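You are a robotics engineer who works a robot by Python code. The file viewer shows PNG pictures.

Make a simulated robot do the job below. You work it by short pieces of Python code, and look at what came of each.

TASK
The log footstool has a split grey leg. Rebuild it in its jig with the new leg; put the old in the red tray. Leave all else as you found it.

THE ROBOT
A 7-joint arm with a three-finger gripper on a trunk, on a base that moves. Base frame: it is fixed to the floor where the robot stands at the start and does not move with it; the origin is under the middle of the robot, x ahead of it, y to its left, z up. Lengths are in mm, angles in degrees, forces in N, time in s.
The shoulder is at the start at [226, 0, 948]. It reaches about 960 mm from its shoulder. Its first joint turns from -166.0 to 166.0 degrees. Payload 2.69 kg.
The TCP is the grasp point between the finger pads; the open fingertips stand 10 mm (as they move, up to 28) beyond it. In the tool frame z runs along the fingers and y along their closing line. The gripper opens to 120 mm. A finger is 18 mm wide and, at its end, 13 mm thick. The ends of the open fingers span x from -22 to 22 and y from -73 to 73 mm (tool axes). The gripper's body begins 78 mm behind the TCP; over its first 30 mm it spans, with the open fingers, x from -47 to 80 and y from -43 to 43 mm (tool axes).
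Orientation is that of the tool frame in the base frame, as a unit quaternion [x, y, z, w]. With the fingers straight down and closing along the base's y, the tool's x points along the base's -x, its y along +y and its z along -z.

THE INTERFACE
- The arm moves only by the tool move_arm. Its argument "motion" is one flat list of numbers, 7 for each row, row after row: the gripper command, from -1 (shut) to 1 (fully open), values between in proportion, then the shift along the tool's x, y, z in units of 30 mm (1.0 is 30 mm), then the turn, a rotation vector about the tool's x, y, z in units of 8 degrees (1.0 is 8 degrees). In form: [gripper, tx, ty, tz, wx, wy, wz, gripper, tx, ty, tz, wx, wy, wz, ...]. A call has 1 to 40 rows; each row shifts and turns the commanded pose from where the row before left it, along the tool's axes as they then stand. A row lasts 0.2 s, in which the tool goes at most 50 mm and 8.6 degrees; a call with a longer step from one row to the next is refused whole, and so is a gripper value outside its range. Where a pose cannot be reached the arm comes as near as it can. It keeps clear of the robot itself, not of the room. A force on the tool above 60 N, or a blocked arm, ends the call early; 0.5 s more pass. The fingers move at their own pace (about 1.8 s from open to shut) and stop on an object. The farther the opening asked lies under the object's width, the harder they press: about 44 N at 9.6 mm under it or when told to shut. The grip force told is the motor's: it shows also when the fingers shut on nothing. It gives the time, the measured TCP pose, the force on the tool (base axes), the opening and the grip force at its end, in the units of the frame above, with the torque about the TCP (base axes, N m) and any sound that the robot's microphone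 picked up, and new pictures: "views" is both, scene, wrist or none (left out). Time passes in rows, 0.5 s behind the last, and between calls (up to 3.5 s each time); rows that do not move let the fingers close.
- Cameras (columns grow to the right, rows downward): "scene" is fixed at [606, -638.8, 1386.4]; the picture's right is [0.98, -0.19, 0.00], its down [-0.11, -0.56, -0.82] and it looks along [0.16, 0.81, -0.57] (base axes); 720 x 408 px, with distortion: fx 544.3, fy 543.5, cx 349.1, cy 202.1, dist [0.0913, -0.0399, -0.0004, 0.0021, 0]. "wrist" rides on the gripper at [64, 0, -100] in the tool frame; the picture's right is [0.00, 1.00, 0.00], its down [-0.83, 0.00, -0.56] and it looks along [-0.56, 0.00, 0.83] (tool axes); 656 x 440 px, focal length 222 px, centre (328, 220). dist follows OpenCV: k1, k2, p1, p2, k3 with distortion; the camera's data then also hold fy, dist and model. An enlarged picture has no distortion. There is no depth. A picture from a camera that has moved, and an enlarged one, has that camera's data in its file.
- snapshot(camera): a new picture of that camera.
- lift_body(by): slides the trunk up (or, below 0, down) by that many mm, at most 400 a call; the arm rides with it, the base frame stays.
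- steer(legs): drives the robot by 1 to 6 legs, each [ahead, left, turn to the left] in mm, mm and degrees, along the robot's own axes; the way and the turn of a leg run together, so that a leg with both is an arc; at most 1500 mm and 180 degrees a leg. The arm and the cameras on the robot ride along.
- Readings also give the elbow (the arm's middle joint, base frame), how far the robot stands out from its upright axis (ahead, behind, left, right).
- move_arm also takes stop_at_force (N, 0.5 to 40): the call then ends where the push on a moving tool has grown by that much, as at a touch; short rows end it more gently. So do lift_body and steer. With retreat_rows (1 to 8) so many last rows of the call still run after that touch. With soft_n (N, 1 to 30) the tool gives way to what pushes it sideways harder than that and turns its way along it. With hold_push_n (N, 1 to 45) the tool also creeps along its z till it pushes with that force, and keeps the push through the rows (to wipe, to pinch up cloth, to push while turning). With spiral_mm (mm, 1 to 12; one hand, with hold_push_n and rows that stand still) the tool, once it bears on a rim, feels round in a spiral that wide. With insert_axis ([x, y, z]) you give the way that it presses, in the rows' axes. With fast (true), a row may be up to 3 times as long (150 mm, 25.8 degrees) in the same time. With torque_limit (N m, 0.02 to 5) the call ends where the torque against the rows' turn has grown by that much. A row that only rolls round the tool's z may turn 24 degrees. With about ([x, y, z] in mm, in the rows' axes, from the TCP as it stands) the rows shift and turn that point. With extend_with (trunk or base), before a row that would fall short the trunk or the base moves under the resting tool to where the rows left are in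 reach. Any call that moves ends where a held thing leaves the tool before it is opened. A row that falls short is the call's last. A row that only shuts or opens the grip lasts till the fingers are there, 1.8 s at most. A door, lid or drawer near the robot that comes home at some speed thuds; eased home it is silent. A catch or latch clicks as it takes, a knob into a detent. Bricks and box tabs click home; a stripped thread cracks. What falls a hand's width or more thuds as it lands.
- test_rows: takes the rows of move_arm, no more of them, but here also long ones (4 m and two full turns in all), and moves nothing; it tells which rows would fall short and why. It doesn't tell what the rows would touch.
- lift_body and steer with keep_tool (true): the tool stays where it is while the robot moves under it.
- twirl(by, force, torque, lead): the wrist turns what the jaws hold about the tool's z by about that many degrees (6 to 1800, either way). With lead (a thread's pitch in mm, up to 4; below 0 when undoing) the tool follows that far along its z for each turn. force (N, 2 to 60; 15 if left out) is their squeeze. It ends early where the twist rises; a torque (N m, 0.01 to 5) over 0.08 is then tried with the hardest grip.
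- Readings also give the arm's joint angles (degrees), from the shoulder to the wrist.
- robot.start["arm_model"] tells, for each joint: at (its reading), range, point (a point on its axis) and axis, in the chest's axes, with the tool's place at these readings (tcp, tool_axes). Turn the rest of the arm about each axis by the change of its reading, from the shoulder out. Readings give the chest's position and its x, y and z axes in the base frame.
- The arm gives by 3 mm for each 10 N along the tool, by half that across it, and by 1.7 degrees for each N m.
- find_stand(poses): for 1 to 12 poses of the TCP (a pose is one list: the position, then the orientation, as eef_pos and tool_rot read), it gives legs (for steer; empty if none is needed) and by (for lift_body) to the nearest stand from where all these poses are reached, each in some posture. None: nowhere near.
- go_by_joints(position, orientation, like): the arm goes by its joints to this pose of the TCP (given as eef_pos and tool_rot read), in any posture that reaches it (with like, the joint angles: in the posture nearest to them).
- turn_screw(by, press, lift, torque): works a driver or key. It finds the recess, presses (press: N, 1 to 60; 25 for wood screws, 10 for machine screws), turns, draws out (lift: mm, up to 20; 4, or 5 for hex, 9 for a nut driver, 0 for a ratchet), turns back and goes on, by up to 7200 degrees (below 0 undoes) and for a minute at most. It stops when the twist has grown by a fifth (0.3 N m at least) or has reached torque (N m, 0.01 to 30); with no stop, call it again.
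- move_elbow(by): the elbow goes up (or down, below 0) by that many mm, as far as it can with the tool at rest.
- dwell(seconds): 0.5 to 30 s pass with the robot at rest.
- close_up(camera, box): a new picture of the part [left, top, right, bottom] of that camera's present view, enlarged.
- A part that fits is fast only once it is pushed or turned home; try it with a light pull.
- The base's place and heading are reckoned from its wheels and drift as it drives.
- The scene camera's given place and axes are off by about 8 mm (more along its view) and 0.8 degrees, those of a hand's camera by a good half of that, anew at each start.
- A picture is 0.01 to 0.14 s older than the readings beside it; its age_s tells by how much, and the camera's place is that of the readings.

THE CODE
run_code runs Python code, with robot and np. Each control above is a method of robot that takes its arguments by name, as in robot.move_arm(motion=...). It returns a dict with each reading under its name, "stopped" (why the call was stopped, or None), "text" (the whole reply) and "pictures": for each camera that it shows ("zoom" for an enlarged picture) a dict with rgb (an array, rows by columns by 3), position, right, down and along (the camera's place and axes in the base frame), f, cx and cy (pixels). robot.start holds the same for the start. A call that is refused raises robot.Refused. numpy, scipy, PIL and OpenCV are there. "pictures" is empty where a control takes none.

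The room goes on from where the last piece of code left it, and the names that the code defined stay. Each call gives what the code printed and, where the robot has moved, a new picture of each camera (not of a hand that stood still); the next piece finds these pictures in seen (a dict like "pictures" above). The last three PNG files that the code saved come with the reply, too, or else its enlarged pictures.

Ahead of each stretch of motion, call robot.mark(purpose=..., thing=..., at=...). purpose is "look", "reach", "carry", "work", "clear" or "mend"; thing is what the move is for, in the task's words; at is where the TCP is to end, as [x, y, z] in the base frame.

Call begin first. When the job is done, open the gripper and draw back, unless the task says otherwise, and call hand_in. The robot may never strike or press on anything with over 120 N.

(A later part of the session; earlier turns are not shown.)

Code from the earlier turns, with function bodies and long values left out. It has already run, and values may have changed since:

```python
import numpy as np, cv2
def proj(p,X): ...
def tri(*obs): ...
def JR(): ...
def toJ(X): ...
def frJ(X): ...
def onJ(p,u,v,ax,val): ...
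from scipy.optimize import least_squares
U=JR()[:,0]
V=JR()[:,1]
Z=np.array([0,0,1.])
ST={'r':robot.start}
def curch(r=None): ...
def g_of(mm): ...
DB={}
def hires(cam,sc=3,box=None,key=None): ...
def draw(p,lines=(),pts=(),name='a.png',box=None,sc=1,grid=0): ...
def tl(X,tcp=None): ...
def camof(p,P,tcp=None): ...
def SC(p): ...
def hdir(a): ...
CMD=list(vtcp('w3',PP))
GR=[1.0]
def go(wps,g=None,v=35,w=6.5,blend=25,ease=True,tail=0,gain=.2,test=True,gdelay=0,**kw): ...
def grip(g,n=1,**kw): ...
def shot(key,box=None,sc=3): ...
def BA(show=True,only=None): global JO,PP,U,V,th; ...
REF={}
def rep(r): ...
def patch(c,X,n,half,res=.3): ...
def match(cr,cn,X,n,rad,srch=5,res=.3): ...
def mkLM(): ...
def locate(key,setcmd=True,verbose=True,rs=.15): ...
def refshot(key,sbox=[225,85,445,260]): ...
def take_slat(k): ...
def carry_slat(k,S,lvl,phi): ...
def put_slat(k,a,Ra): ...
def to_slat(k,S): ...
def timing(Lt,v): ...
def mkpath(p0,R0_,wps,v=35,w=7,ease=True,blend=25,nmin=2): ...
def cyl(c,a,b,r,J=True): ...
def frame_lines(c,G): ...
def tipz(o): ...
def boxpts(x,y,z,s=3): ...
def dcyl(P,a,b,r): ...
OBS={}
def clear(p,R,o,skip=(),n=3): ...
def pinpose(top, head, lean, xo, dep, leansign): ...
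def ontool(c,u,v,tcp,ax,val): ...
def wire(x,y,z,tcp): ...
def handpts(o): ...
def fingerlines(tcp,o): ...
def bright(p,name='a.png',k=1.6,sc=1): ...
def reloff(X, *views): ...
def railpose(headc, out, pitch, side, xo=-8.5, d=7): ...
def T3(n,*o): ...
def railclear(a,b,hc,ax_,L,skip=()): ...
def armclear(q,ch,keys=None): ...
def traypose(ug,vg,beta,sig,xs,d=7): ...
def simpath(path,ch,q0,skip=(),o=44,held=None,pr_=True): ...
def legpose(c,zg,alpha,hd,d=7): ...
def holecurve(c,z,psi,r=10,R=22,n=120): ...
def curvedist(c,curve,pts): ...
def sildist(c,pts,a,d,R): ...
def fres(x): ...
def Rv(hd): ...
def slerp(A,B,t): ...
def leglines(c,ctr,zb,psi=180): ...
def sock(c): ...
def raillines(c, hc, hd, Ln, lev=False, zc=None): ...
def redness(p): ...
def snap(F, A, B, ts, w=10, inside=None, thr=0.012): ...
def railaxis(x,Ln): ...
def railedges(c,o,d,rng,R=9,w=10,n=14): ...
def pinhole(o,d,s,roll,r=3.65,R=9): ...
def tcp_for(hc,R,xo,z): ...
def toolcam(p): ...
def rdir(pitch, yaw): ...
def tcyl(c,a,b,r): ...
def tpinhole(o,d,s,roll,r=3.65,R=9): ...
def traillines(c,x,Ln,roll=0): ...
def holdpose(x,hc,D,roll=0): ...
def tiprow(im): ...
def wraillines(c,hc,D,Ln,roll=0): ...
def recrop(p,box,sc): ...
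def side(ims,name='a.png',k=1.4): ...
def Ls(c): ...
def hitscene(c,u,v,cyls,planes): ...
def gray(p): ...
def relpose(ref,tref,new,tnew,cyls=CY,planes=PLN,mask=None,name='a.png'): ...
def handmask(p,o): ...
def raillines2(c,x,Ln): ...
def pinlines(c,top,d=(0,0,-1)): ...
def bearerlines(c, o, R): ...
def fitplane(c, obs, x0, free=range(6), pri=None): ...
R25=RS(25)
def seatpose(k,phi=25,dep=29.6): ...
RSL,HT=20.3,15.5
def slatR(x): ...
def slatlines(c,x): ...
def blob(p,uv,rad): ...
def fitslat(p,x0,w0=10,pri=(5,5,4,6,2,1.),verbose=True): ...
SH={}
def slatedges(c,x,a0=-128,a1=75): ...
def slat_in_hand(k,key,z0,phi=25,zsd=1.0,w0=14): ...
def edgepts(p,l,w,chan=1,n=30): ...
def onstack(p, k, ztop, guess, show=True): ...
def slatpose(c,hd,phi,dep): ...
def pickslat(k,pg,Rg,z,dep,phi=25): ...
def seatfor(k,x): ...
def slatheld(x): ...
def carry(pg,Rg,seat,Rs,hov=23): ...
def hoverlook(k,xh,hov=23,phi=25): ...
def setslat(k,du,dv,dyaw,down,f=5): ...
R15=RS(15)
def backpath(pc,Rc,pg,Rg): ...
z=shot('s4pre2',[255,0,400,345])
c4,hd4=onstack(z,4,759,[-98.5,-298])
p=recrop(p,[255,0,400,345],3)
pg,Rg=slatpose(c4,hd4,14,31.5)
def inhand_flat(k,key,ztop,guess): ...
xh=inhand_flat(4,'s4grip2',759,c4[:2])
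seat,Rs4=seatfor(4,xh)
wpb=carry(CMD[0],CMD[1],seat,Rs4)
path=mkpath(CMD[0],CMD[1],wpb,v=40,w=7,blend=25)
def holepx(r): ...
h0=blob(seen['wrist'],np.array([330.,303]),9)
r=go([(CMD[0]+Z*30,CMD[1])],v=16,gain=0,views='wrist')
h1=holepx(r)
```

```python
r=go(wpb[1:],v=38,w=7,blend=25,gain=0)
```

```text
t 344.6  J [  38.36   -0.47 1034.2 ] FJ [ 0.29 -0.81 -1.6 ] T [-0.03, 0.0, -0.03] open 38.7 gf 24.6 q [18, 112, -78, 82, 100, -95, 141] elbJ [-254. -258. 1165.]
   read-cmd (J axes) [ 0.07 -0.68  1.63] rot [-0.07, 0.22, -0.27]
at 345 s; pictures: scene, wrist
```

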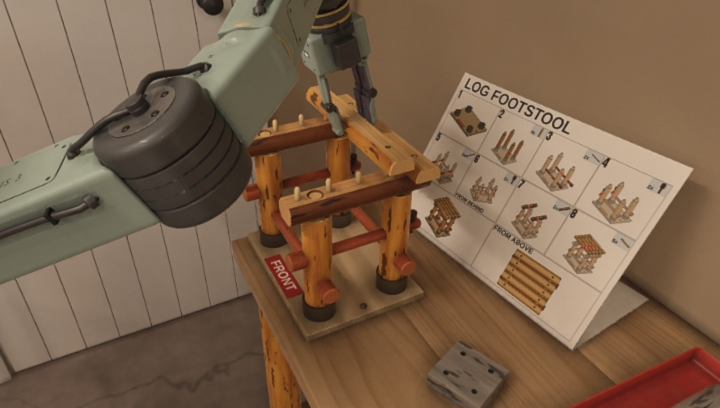

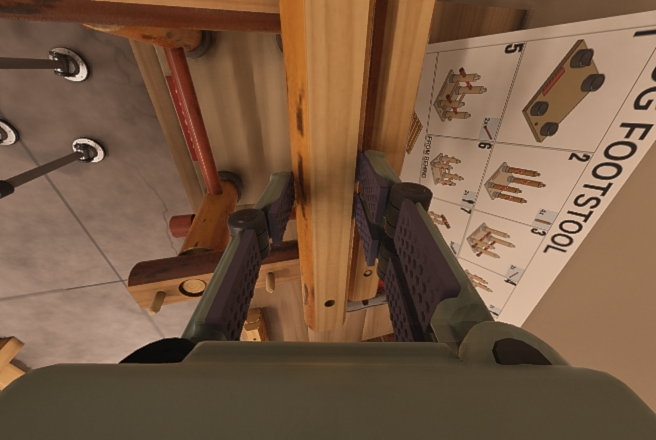

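```python
def hoverlook(k,x,hov=23):
    h=shot('s%dhov2'%k,[150,0,620,345]);f_=locate('s%dhov2'%k,False)
    s=hires('scene',6,[225,80,455,235],'s%dhov2S'%k);cs=SC(s);ct=toolcam(h)
    hp=proj(ct,x[:3]+slatR(x)@[-100.3,0,HT])[0];hole=blob(h,hp,26);print('hole px shift',hole-hp)
    tcp=f_ or h['prior'];cw=camof(h,PP,tcp);u=(k-3)*45.9;ztop=994.06+hov
    print('prior',toJ(h['prior'][0]))
    HR=blob(s,proj(cs,frJ([u,-100.3,ztop]))[0],36);HL=blob(s,proj(cs,frJ([u,100.3,ztop]))[0],28)
    a,b=toJ(tl(x[:3]+slatR(x)@[-100.3,0,HT],tcp)),toJ(tl(x[:3]+slatR(x)@[100.3,0,HT],tcp))
    print('tool model offsets: right',a-[u,-100.3,994.06],'left',b-[u-.5,100.3,994.06],'up',(tcp[1]@slatR(x)[:,2])@JR())
    out={}
    if HR is not None and hole is not None:
        X,e=tri((cs,*HR),(cw,*hole));out['R']=toJ(X);print('right hole tri',e,'offset',toJ(X)-[u,-100.3,994.06])
    if HL is not None:
        out['L']=onJ(cs,*HL,1,(out['R'][1] if 'R' in out else -100.3)+200.6);print('left hole offset',out['L']-[u-.5,100.3,994.06])
    tt=np.linspace(0,2*np.pi,30)[:,None];ring=np.c_[np.cos(tt),np.sin(tt),0*tt]
    draw(cs,[frJ([u-.25,sv*100.3,ztop]+4.5*ring) for sv in(-1,1)]+[frJ([(j-2)*45.9,sv*100.3,993.3]+2.3*ring) for j in range(k-1) for sv in(-1,1)]+[frJ([(j-2)*45.9,sv*100.3,994.06]+4.5*ring) for j in range(k,5) for sv in(-1,1)],name='a.png',sc=1.1)
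    draw(cw,[frJ([(j-2)*45.9,-100.3,993.3]+2.3*ring) for j in range(k-1)]+[frJ([u,-100.3,ztop]+4.5*ring)]+[frJ([(j-2)*45.9,-100.3,994.06]+4.5*ring) for j in range(k,5)],name='b.png',box=[200,700,900,1035],sc=2)
    return out
out=hoverlook(4,xh)
```

```text
locate s4hov2 J [  38.91    1.22 1033.8 ] fit-cmd [0.62 1.   1.23] rot [-0.06, 0.13, -0.22] sd [1.25, 0.85, 0.92] S1(0.4) S2(0.3) S7(0.5)
hole px shift [-0.04 -0.05]
prior [  38.54    0.18 1033.68]
tool model offsets: right [ 0.82  1.06 24.12] left [ 0.45  1.05 24.37] up [-0. -0.  1.]
right hole tri [0.2, 0.2] offset [ 0.86  1.48 24.5 ]
at 345 s; pictures: a.png, b.png
```

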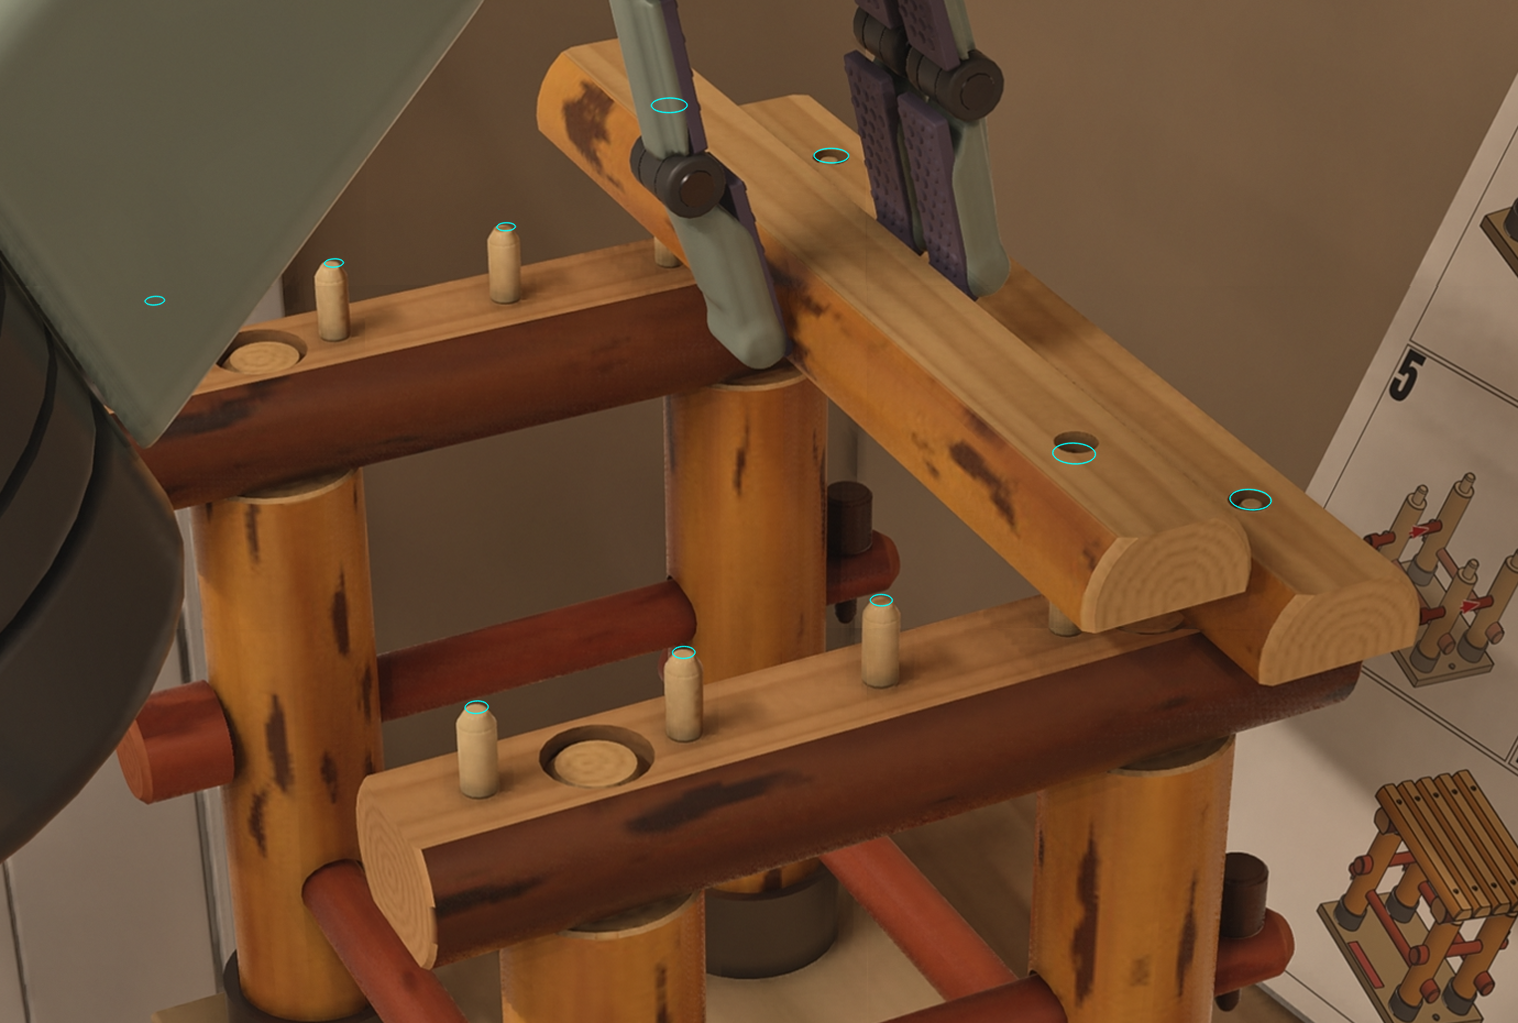

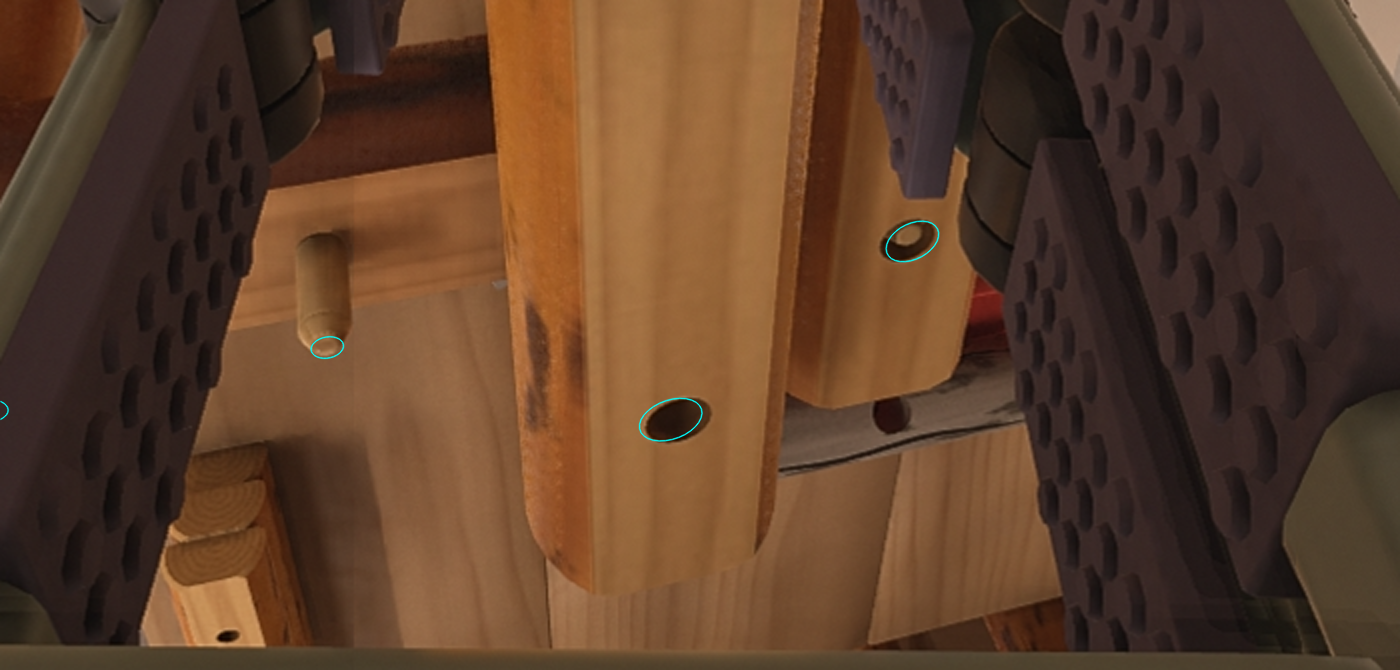

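```python
r=setslat(4,-0.8,-1.25,-.12,23.6,f=3.5)
```

```text
t 346.7  J [  37.99   -2.13 1012.1 ] FJ [-0.36 -0.52 -0.4 ] T [0.01, 0.02, -0.02] open 38.7 gf 25.0 q [19, 110, -79, 85, 98, -93, 142] elbJ [-252. -266. 1157.]
   read-cmd (J axes) [ 0.5  -1.09  3.13] rot [-0.06, 0.23, -0.3]
went down 22.100000000000023
at 347 s; pictures: scene, wrist, a.png, b.png
```

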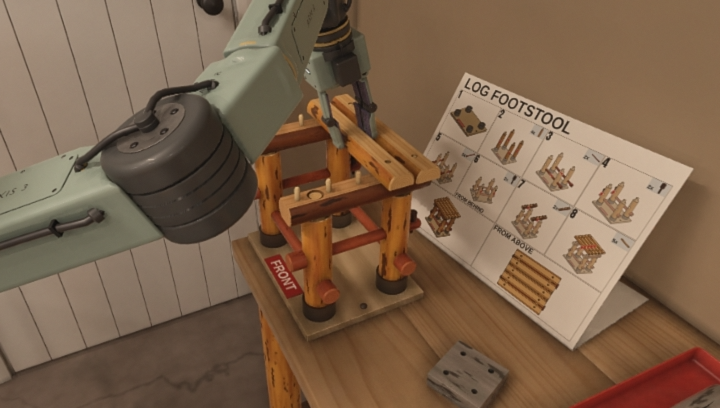

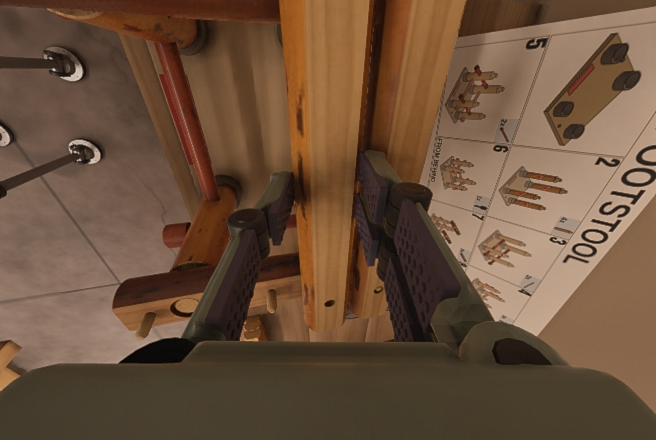

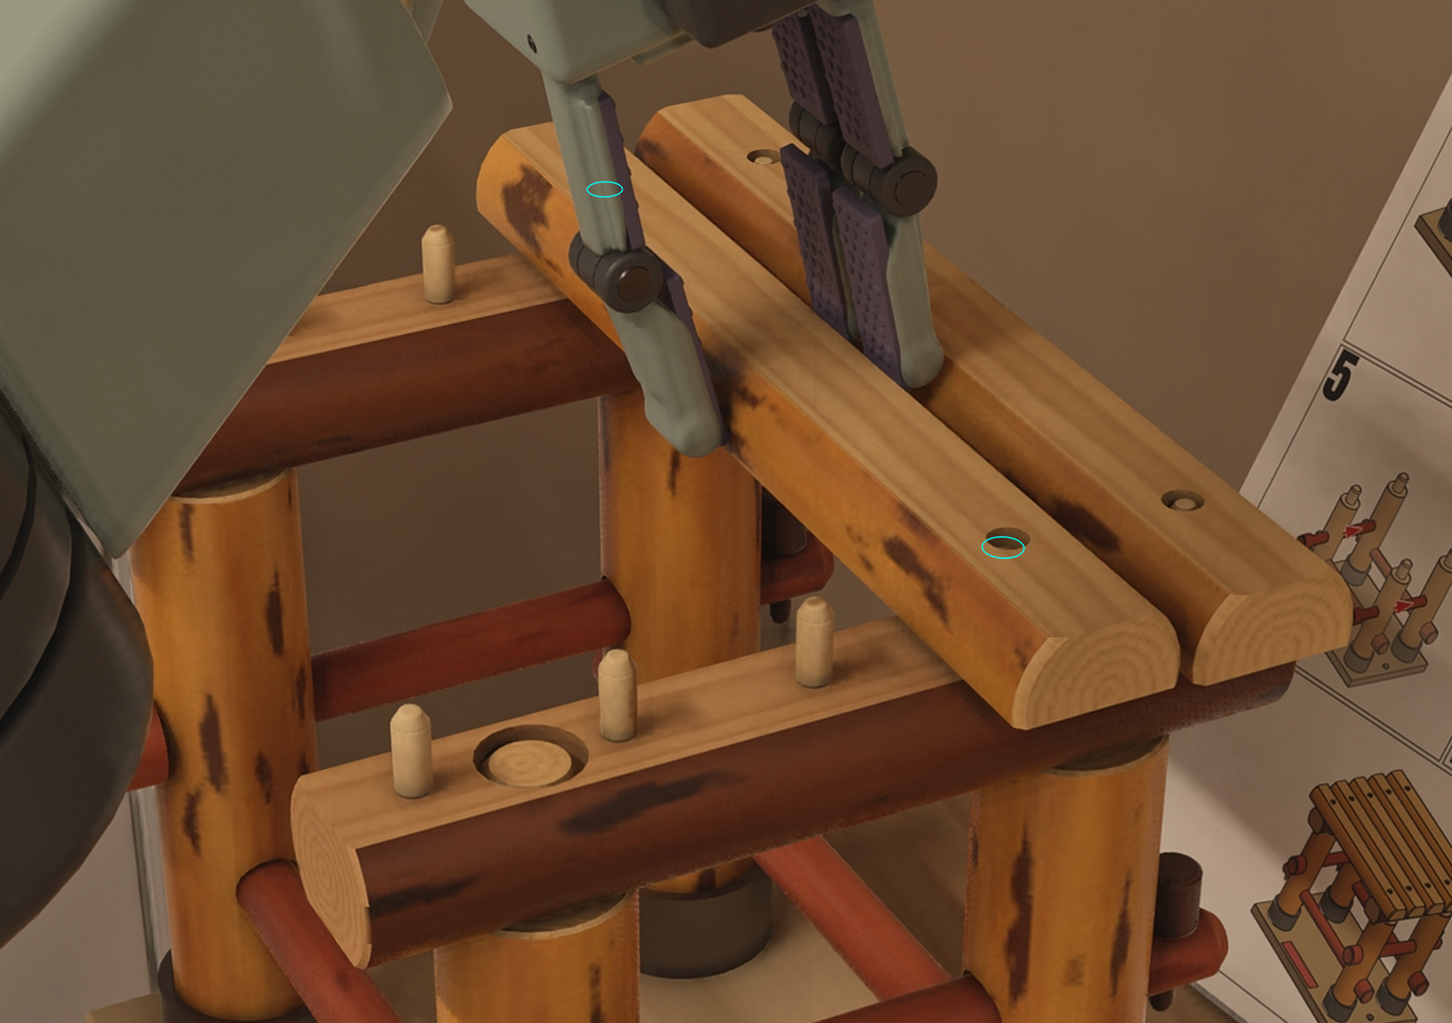

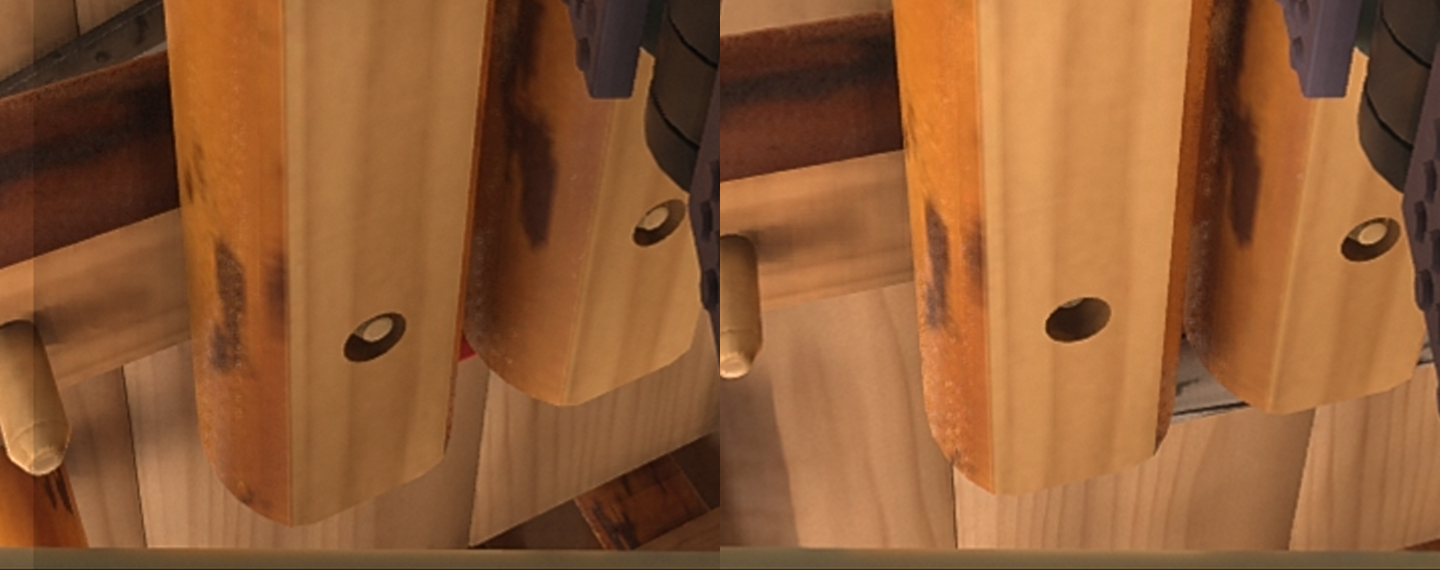

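```python
OBS['sl4']=([45.9,-140,978.5],[45.9,140,978.5],20)
p3,_=REF['put3'];pc=CMD[0].copy()+Z*1.5
wpa=backpath(pc,CMD[1],p3-V*2,R25)
path=mkpath(CMD[0],CMD[1],wpa,v=42,w=7,blend=22)
q=simpath(path,curch(),ST['r']['joint angles'],o=45)
```

```text
[35, -1, 1021] [19, 112, -79, 85, 100, -93, 143] 2 (7.4, 'finger', 'sl4') (119, 'fl', 'sl4')
[25, -6, 1043] [20, 112, -76, 85, 100, -96, 143] 3 (24.0, 'finger', 'sl4') (143, 'fl', 'sl4')
[0, -33, 1054] [25, 110, -71, 90, 99, -100, 144] 5 (36.8, 'finger', 'sl4') (161, 'fl', 'pegR1')
[-19, -69, 1053] [30, 107, -66, 96, 98, -102, 143] 6 (30.5, 'finger', 'pegR1') (152, 'fl', 'pegR1')
[-34, -107, 1049] [37, 105, -64, 100, 98, -102, 141] 6 (22.0, 'finger', 'pegR1') (147, 'fl', 'pegR0')
[-49, -145, 1046] [43, 103, -62, 103, 98, -103, 138] 6 (38.4, 'finger', 'pegR0') (146, 'fl', 'pegR0')
[-64, -183, 1042] [48, 101, -60, 106, 98, -103, 135] 6 (64.3, 'finger', 'pegR1') (155, 'fl', 'pegR0')
[-79, -221, 1038] [55, 101, -60, 108, 99, -101, 131] 7 (94.6, 'finger', 'bearR') (171, 'fl', 'pegR0')
[-94, -259, 1034] [60, 98, -59, 109, 98, -101, 126] 5 (127.2, 'finger', 'bearR') (193, 'fl', 'pegR0')
[-108, -298, 1029] [65, 96, -58, 110, 97, -102, 121] 5 (161.6, 'finger', 'bearR') (220, 'fl', 'pegR0')
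[-113, -335, 1014] [67, 91, -57, 109, 93, -103, 116] 5 (182.4, 'body', 'bearR') (240, 'fl', 'bearR')
[-115, -372, 996] [70, 88, -59, 108, 91, -102, 110] 6 (178.7, 'finger', 'stR') (261, 'fl', 'bearR')
[-118, -409, 979] [74, 88, -62, 105, 90, -98, 104] 6 (151.4, 'finger', 'stR') (275, 'fl', 'stR')
[-121, -446, 961] [77, 88, -65, 102, 90, -93, 99] 6 (131.5, 'finger', 'stR') (256, 'fl', 'stR')
[-124, -484, 943] [80, 89, -68, 98, 91, -89, 93] 6 (115.9, 'finger', 'stR') (240, 'fl', 'stR')
[-127, -521, 926] [81, 87, -70, 94, 90, -87, 87] 6 (100.6, 'finger', 'stR') (224, 'fl', 'stR')
[-130, -558, 908] [81, 86, -71, 88, 90, -84, 81] 6 (86.1, 'finger', 'stR') (208, 'fl', 'stR')
[-127, -586, 886] [81, 87, -75, 83, 91, -80, 76] 5 (65.6, 'finger', 'stR') (186, 'fl', 'stR')
[-115, -591, 859] [79, 86, -77, 81, 90, -78, 75] 3 (37.5, 'finger', 'stR') (157, 'fl', 'stR')
[-108, -592, 843] [78, 85, -79, 80, 90, -76, 74] 2 (20.5, 'finger', 'stR') (139, 'fl', 'stR')
[-104, -593, 835] [78, 84, -79, 79, 89, -75, 74] 1 (13.3, 'finger', 'stR') (131, 'fl', 'stR')
[-103, -593, 833] [78, 84, -79, 79, 89, -75, 74] 0 (11.3, 'finger', 'stR') (128, 'fl', 'stR')
at 347 s; pictures: none, as the robot has not moved
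```

```python
robot.mark(purpose='clear',thing='slat 4',at=wpa[0][0].tolist())
r=grip(g_of(43),1)
robot.mark(purpose='reach',thing='slat 3',at=p3.tolist())
r=go(wpa,g=g_of(47),gdelay=3,v=44,w=7,blend=22,gain=0)
```

```text
t 347.3  J [  38.02   -2.03 1011.8 ] FJ [-0.03  0.63  0.3 ] T [0.01, 0.0, 0.0] open 43.0 gf 0.0 q [19, 110, -79, 85, 98, -93, 142] elbJ [-252. -266. 1157.]
    ['mean force: [0.26, -0.23, -0.63]']
t 352.0  J [-102.69 -593.43  833.1 ] FJ [-0.37 -0.21 -0.7 ] T [0.01, 0.01, 0.01] open 47.2 gf 0.1 q [76, 80, -74, 79, 84, -80, 74] elbJ [-529. -459.  967.]
   read-cmd (J axes) [ 0.37 -0.24  0.06] rot [0.03, 0.38, 0.38]
at 352 s; pictures: scene, wrist
```

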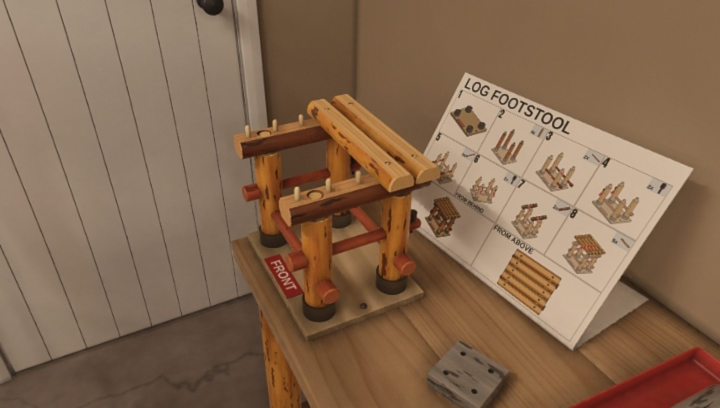

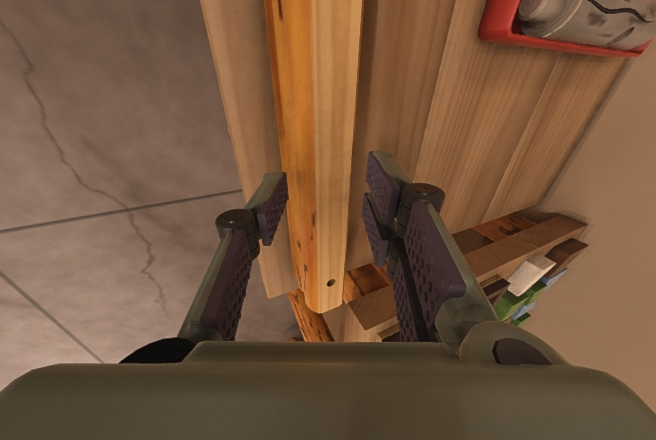

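```python
z=shot('s3pre2',[255,0,400,345]);print(toJ(z['prior'][0]))
c3,hd3=onstack(z,3,799,[-82,-593])
pg,Rg=slatpose(c3,hd3,25,29.5);print(toJ(pg),'move',(pg-z['prior'][0])@R25)
p=recrop(dict(DB['s3put'],cam='wrist'),[255,0,400,345],3);print(onstack(p,3,799,[-82,-593],False),toJ(p['prior'][0]))
def seatview(name='b.png',ks=(4,5)):
    s=hires('scene',6,[225,80,455,235],'seatS');cs=SC(s);tt=np.linspace(0,2*np.pi,30)[:,None];ring=np.c_[np.cos(tt),np.sin(tt),0*tt]
    draw(cs,[frJ([(k-3)*45.9-.25,sv*100.3,994.06]+5.5*ring) for k in ks for sv in(-1,1)],name=name,sc=1.1)
seatview()
```

```text
[-102.62 -593.26  833.07]
on stack [ -81.45 -594.69   89.94] edge-to-hole 12.78 expected 12.48 rms 0.06 30
[ -93.92 -594.68  810.24] move [-1.42 -1.77 24.37]
on stack [ -80.49 -593.92   89.93] edge-to-hole 12.82 expected 12.48 rms 0.18 30
(array([ -80.49, -593.92,  783.5 ]), np.float64(89.92734518933197)) [ -93.97 -591.36  813.27]
at 352 s; pictures: a.png, b.png
```

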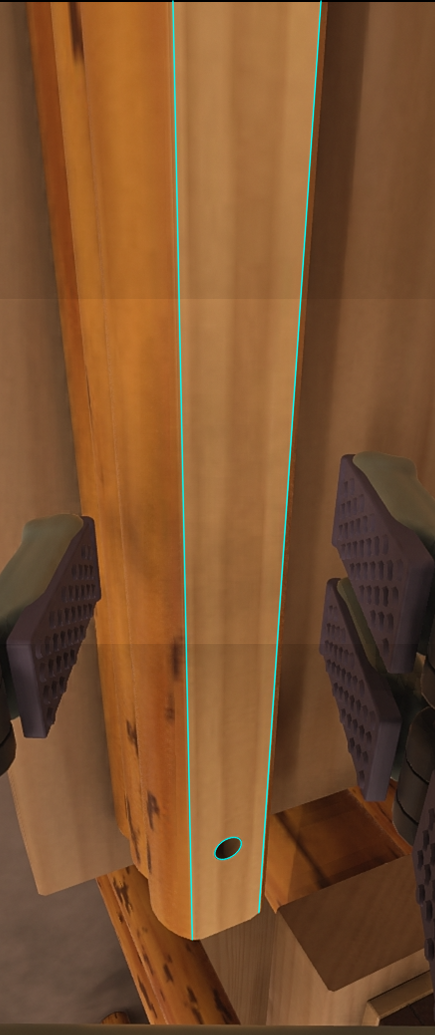

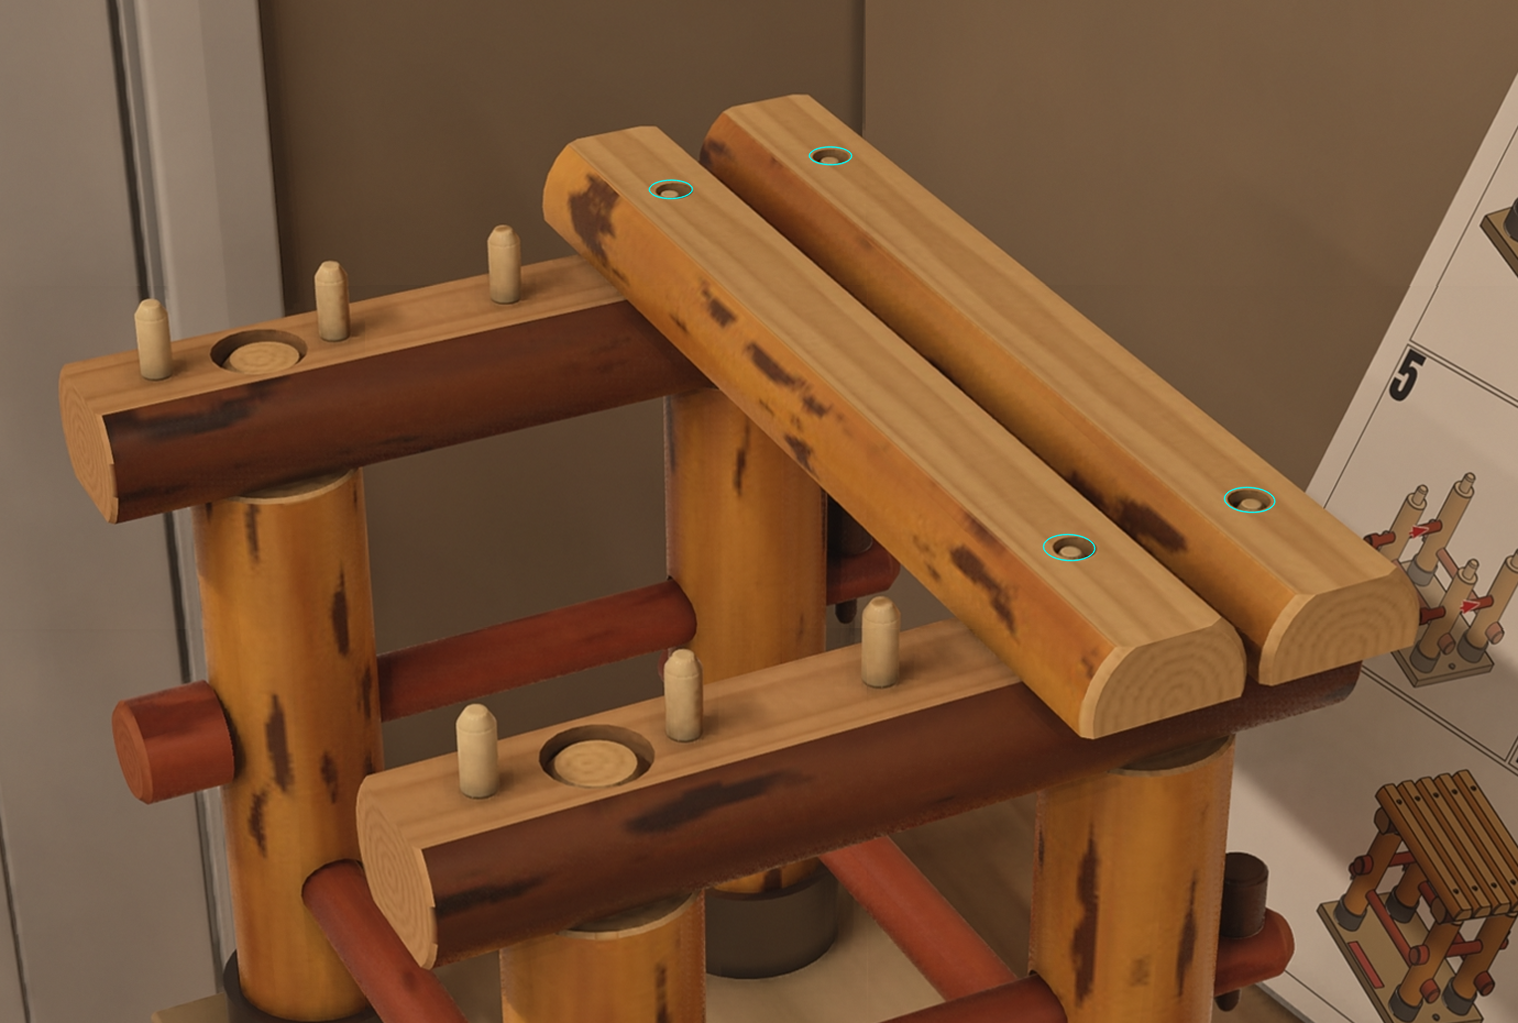

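```python
c3,hd3=onstack(z,3,800.3,[-82,-593],False)
pg,Rg=slatpose(c3,hd3,25,29.3);print(toJ(pg))
GR[0]=g_of(46)
def pickslat(k,pg,Rg,z,ztop):
    CMD[0]=z['prior'][0].copy()
    r=go([(pg-Rg[:,2]*12,Rg),(pg,Rg)],v=5,ease=False,blend=0,gain=0,stop_at_force=4)
    if r['stopped'] and np.linalg.norm(CMD[0]-pg)>2.5: print('early stop');return None
    r=grip(g_of(33),1);r=grip(g_of(33),1)
    zz=shot('s%dgrip2'%k,[255,0,400,345]);x=inhand_flat(k,'s%dgrip2'%k,ztop,toJ(pg+29*Rg[:,2])[:2]);print('orig   ',np.round(SH[k][:6],2))
    side([recrop(dict(DB['s%dup'%k],cam='wrist'),[255,0,400,345],3)['rgb'],draw(toolcam(zz),slatlines(toolcam(zz),x),name=None),zz['rgb']],'a.png',1.2)
    return x
xh=pickslat(3,pg,Rg,z,800.3)
```

```text
on stack [ -82.12 -593.01   89.95] edge-to-hole 12.62 expected 12.48 rms 0.07 30
[ -94.5  -592.99  811.35]
t 353.5  J [ -94.28 -592.4   811.3 ] FJ [-0.43 -1.13 -0.2 ] T [0.01, -0.02, -0.02] open 46.3 gf 0.0 q [76, 78, -74, 78, 82, -79, 73] elbJ [-522. -459.  959.]
   read-cmd (J axes) [ 0.22  0.59 -0.05] rot [0.03, 0.41, 0.33]
t 354.2  J [ -94.28 -592.4   811.5 ] FJ [-0.07  0.12  0.  ] T [-0.02, -0.04, 0.03] open 40.2 gf 25.2 q [76, 78, -74, 78, 82, -78, 73] elbJ [-522. -459.  959.]
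    ['mean force: [0.18, 0.03, 0.48]']
t 354.5  J [ -94.28 -592.4   811.5 ] FJ [1.17 0.08 0.5 ] T [0.02, -0.07, 0.0] open 40.2 gf 25.5 q [76, 78, -74, 78, 82, -78, 73] elbJ [-522. -459.  959.]
    ['mean force: [0.62, 0.61, 1.06]']
on stack [ -81.76 -593.5    89.67] edge-to-hole 12.64 expected 12.48 rms 0.15 30
in hand [-0.85  0.17 29.72 25.09  0.18 -0.3 ]
orig    [-0.21 -0.46 30.99 25.    0.14  0.07]
at 355 s; pictures: scene, wrist, a.png
```

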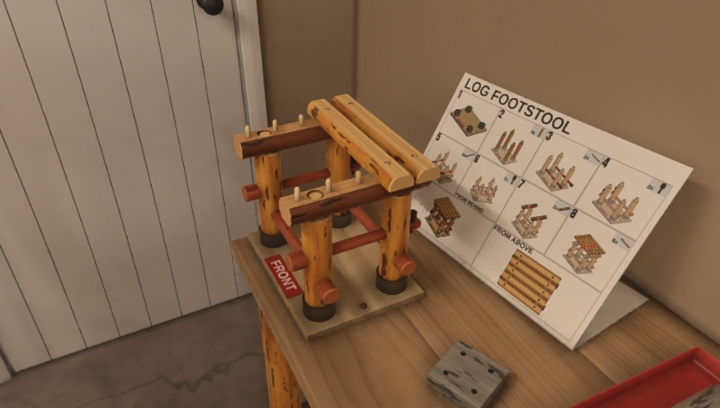

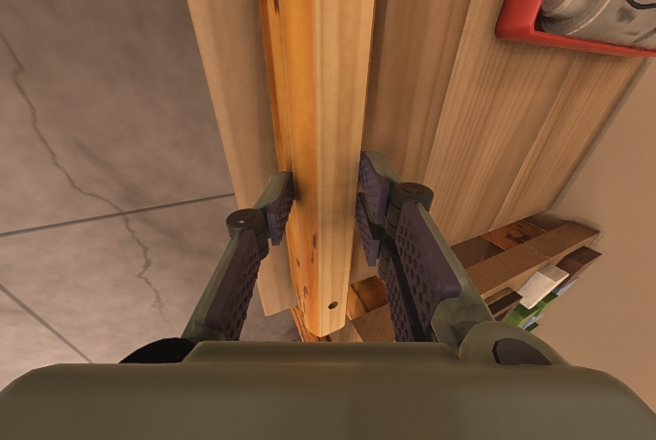

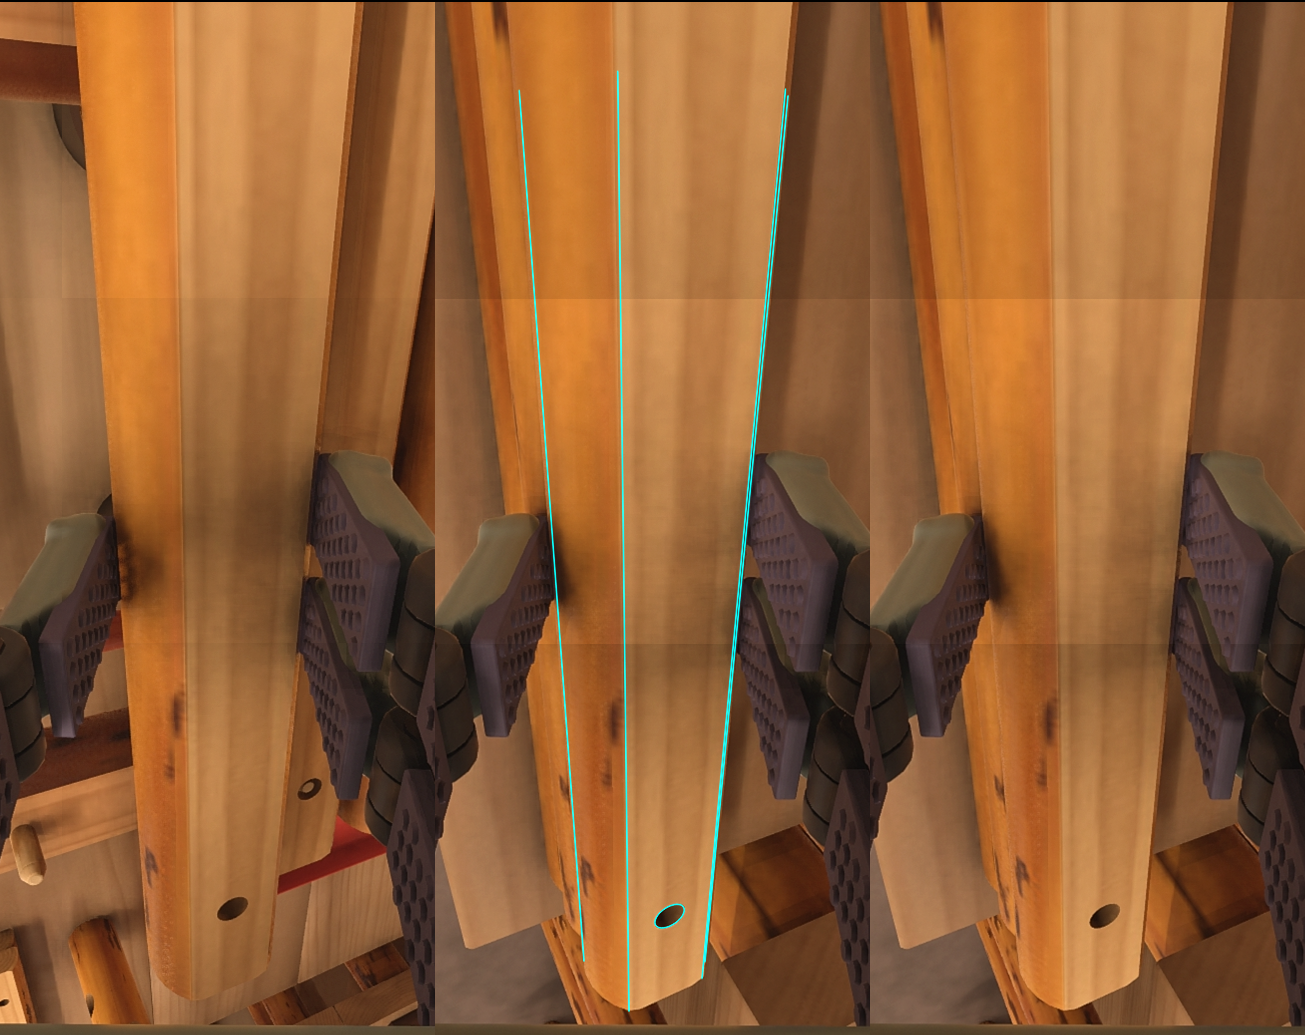

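```python
def docarry(k,xh,name,skip=('stR',),du=0):
    seat,Rs=seatfor(k,xh);seat=seat+U*du-V*0.6-Z*0.8;wpb=carry(CMD[0],CMD[1],seat,Rs)
    path=mkpath(CMD[0],CMD[1],wpb,v=42,w=7,blend=25);H=slatheld(xh)[0];ks=[j for j in OBS if j not in skip]
    cl=[min(float(dcyl(toJ(a+H@b.T),*OBS[j]).min()) for j in ks) for a,b in path];print(np.round(cl))
    print([clear(a,b,40,skip,1)[0][0] for a,b in path])
    if min(cl[:-4])<12:print('too near');return None
    robot.mark(purpose='carry',thing=name,at=seat.tolist())
    return go(wpb,v=42,w=7,blend=25,gain=0)
r=docarry(3,xh,'slat 3')
```

```text
[310. 307. 284. 254. 228. 206. 179. 148. 121. 100.  76.  45.  37.  37.  38.  38.  38.  38.  25.  11.   4.   2.]
[46.4, 73.3, 102.1, 126.6, 151.1, 175.6, 200.0, 224.5, 218.6, 208.5, 179.6, 144.2, 112.0, 84.7, 53.5, 33.6, 33.2, 58.2, 45.1, 30.8, 24.1, 22.1]
t 359.3  J [ -12.84    0.13 1030.  ] FJ [ 0.25  0.87 -0.3 ] T [-0.02, 0.03, 0.01] open 40.2 gf 25.0 q [28, 110, -72, 104, 92, -90, 154] elbJ [-279. -309. 1158.]
   read-cmd (J axes) [0.16 0.03 2.39] rot [-0.31, 0.22, 0.08]
at 359 s; pictures: scene, wrist
```

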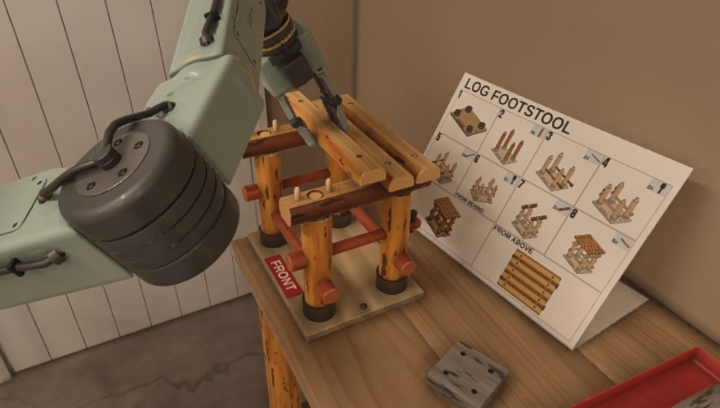

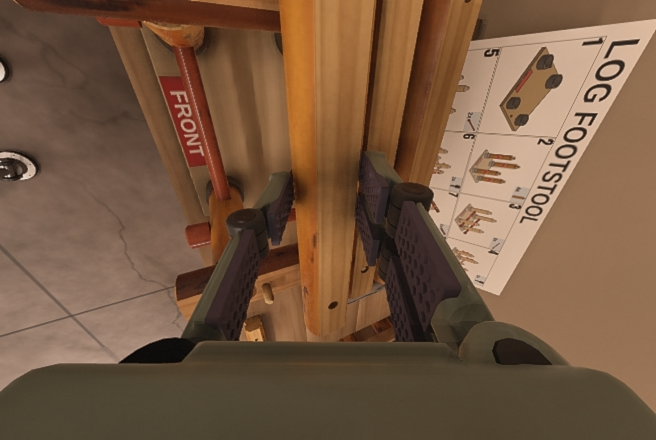

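```python
if r: out=hoverlook(3,xh)
```

```text
locate s3hov2 J [ -13.23    0.76 1029.05] fit-cmd [-0.22  0.67  1.44] rot [-0.09, 0.15, 0.01] sd [0.58, 0.53, 0.56] F0(0.3) F1(0.2) F2(0.1) F3(0.3) S0(0.4) S1(0.5) S2(0.1) S3(0.3) S7(0.2)
hole px shift [-0.04 -0.13]
prior [ -13.04    0.19 1028.91]
tool model offsets: right [-0.35  0.11 23.41] left [-0.06  0.11 23.9 ] up [-0. -0.  1.]
right hole tri [0.3, 0.3] offset [ 0.18 -0.77 22.97]
left hole offset [ 0.44 -0.77 22.97]
at 359 s; pictures: a.png, b.png
```

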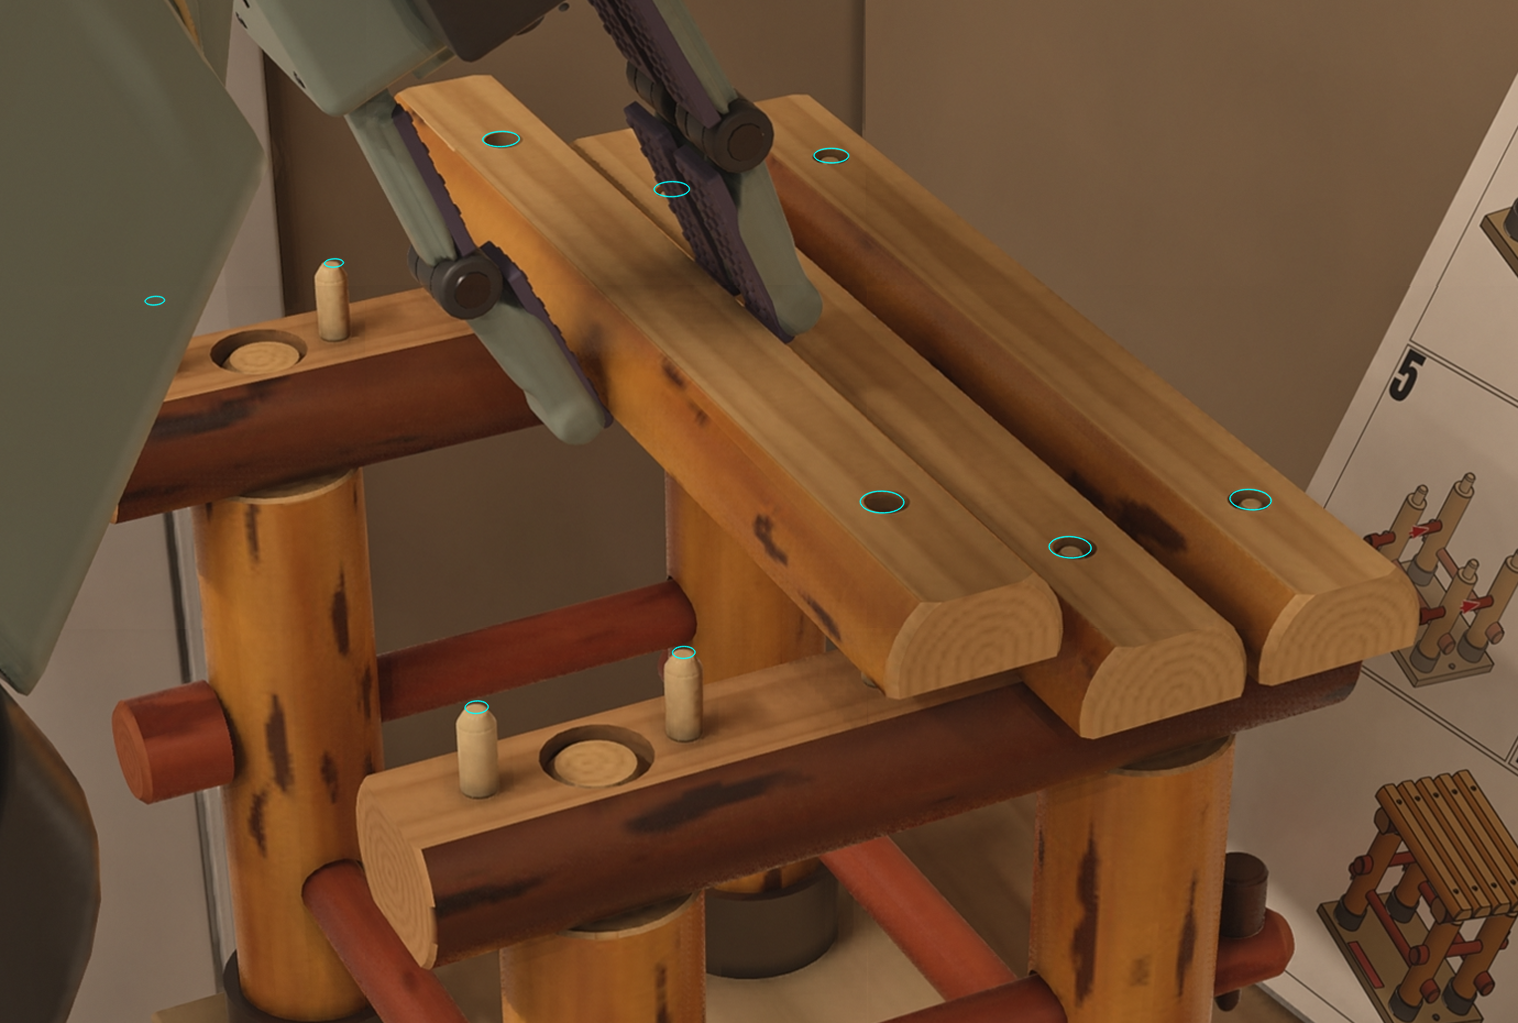

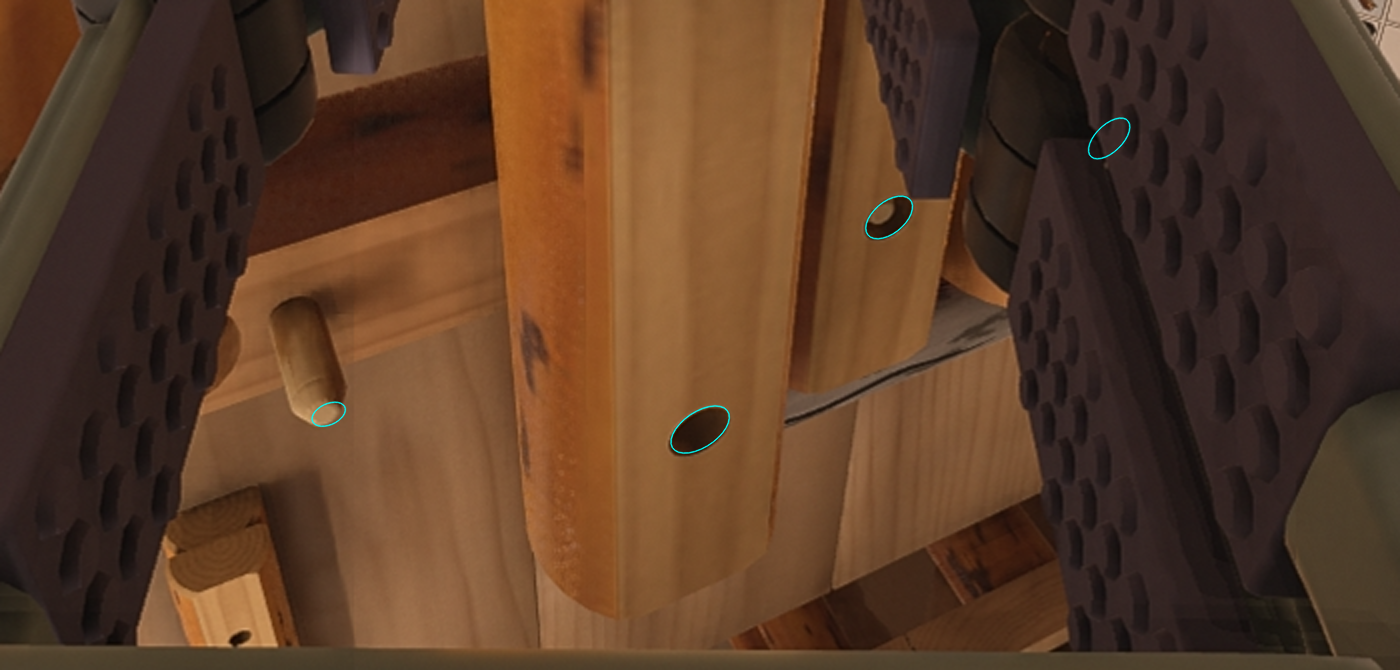

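```python
r=setslat(3,-0.2,0.3,0,25,f=4)
```

```text
t 361.3  J [ -13.9    -1.03 1006.9 ] FJ [0.08 0.29 1.3 ] T [-0.1, -0.02, -0.02] open 39.6 gf 25.0 q [28, 108, -73, 106, 90, -89, 155] elbJ [-280. -314. 1147.]
   read-cmd (J axes) [-0.69 -1.42  4.29] rot [-0.2, 0.13, 0.15]
went down 23.100000000000023
at 361 s; pictures: scene, wrist, a.png, b.png
```

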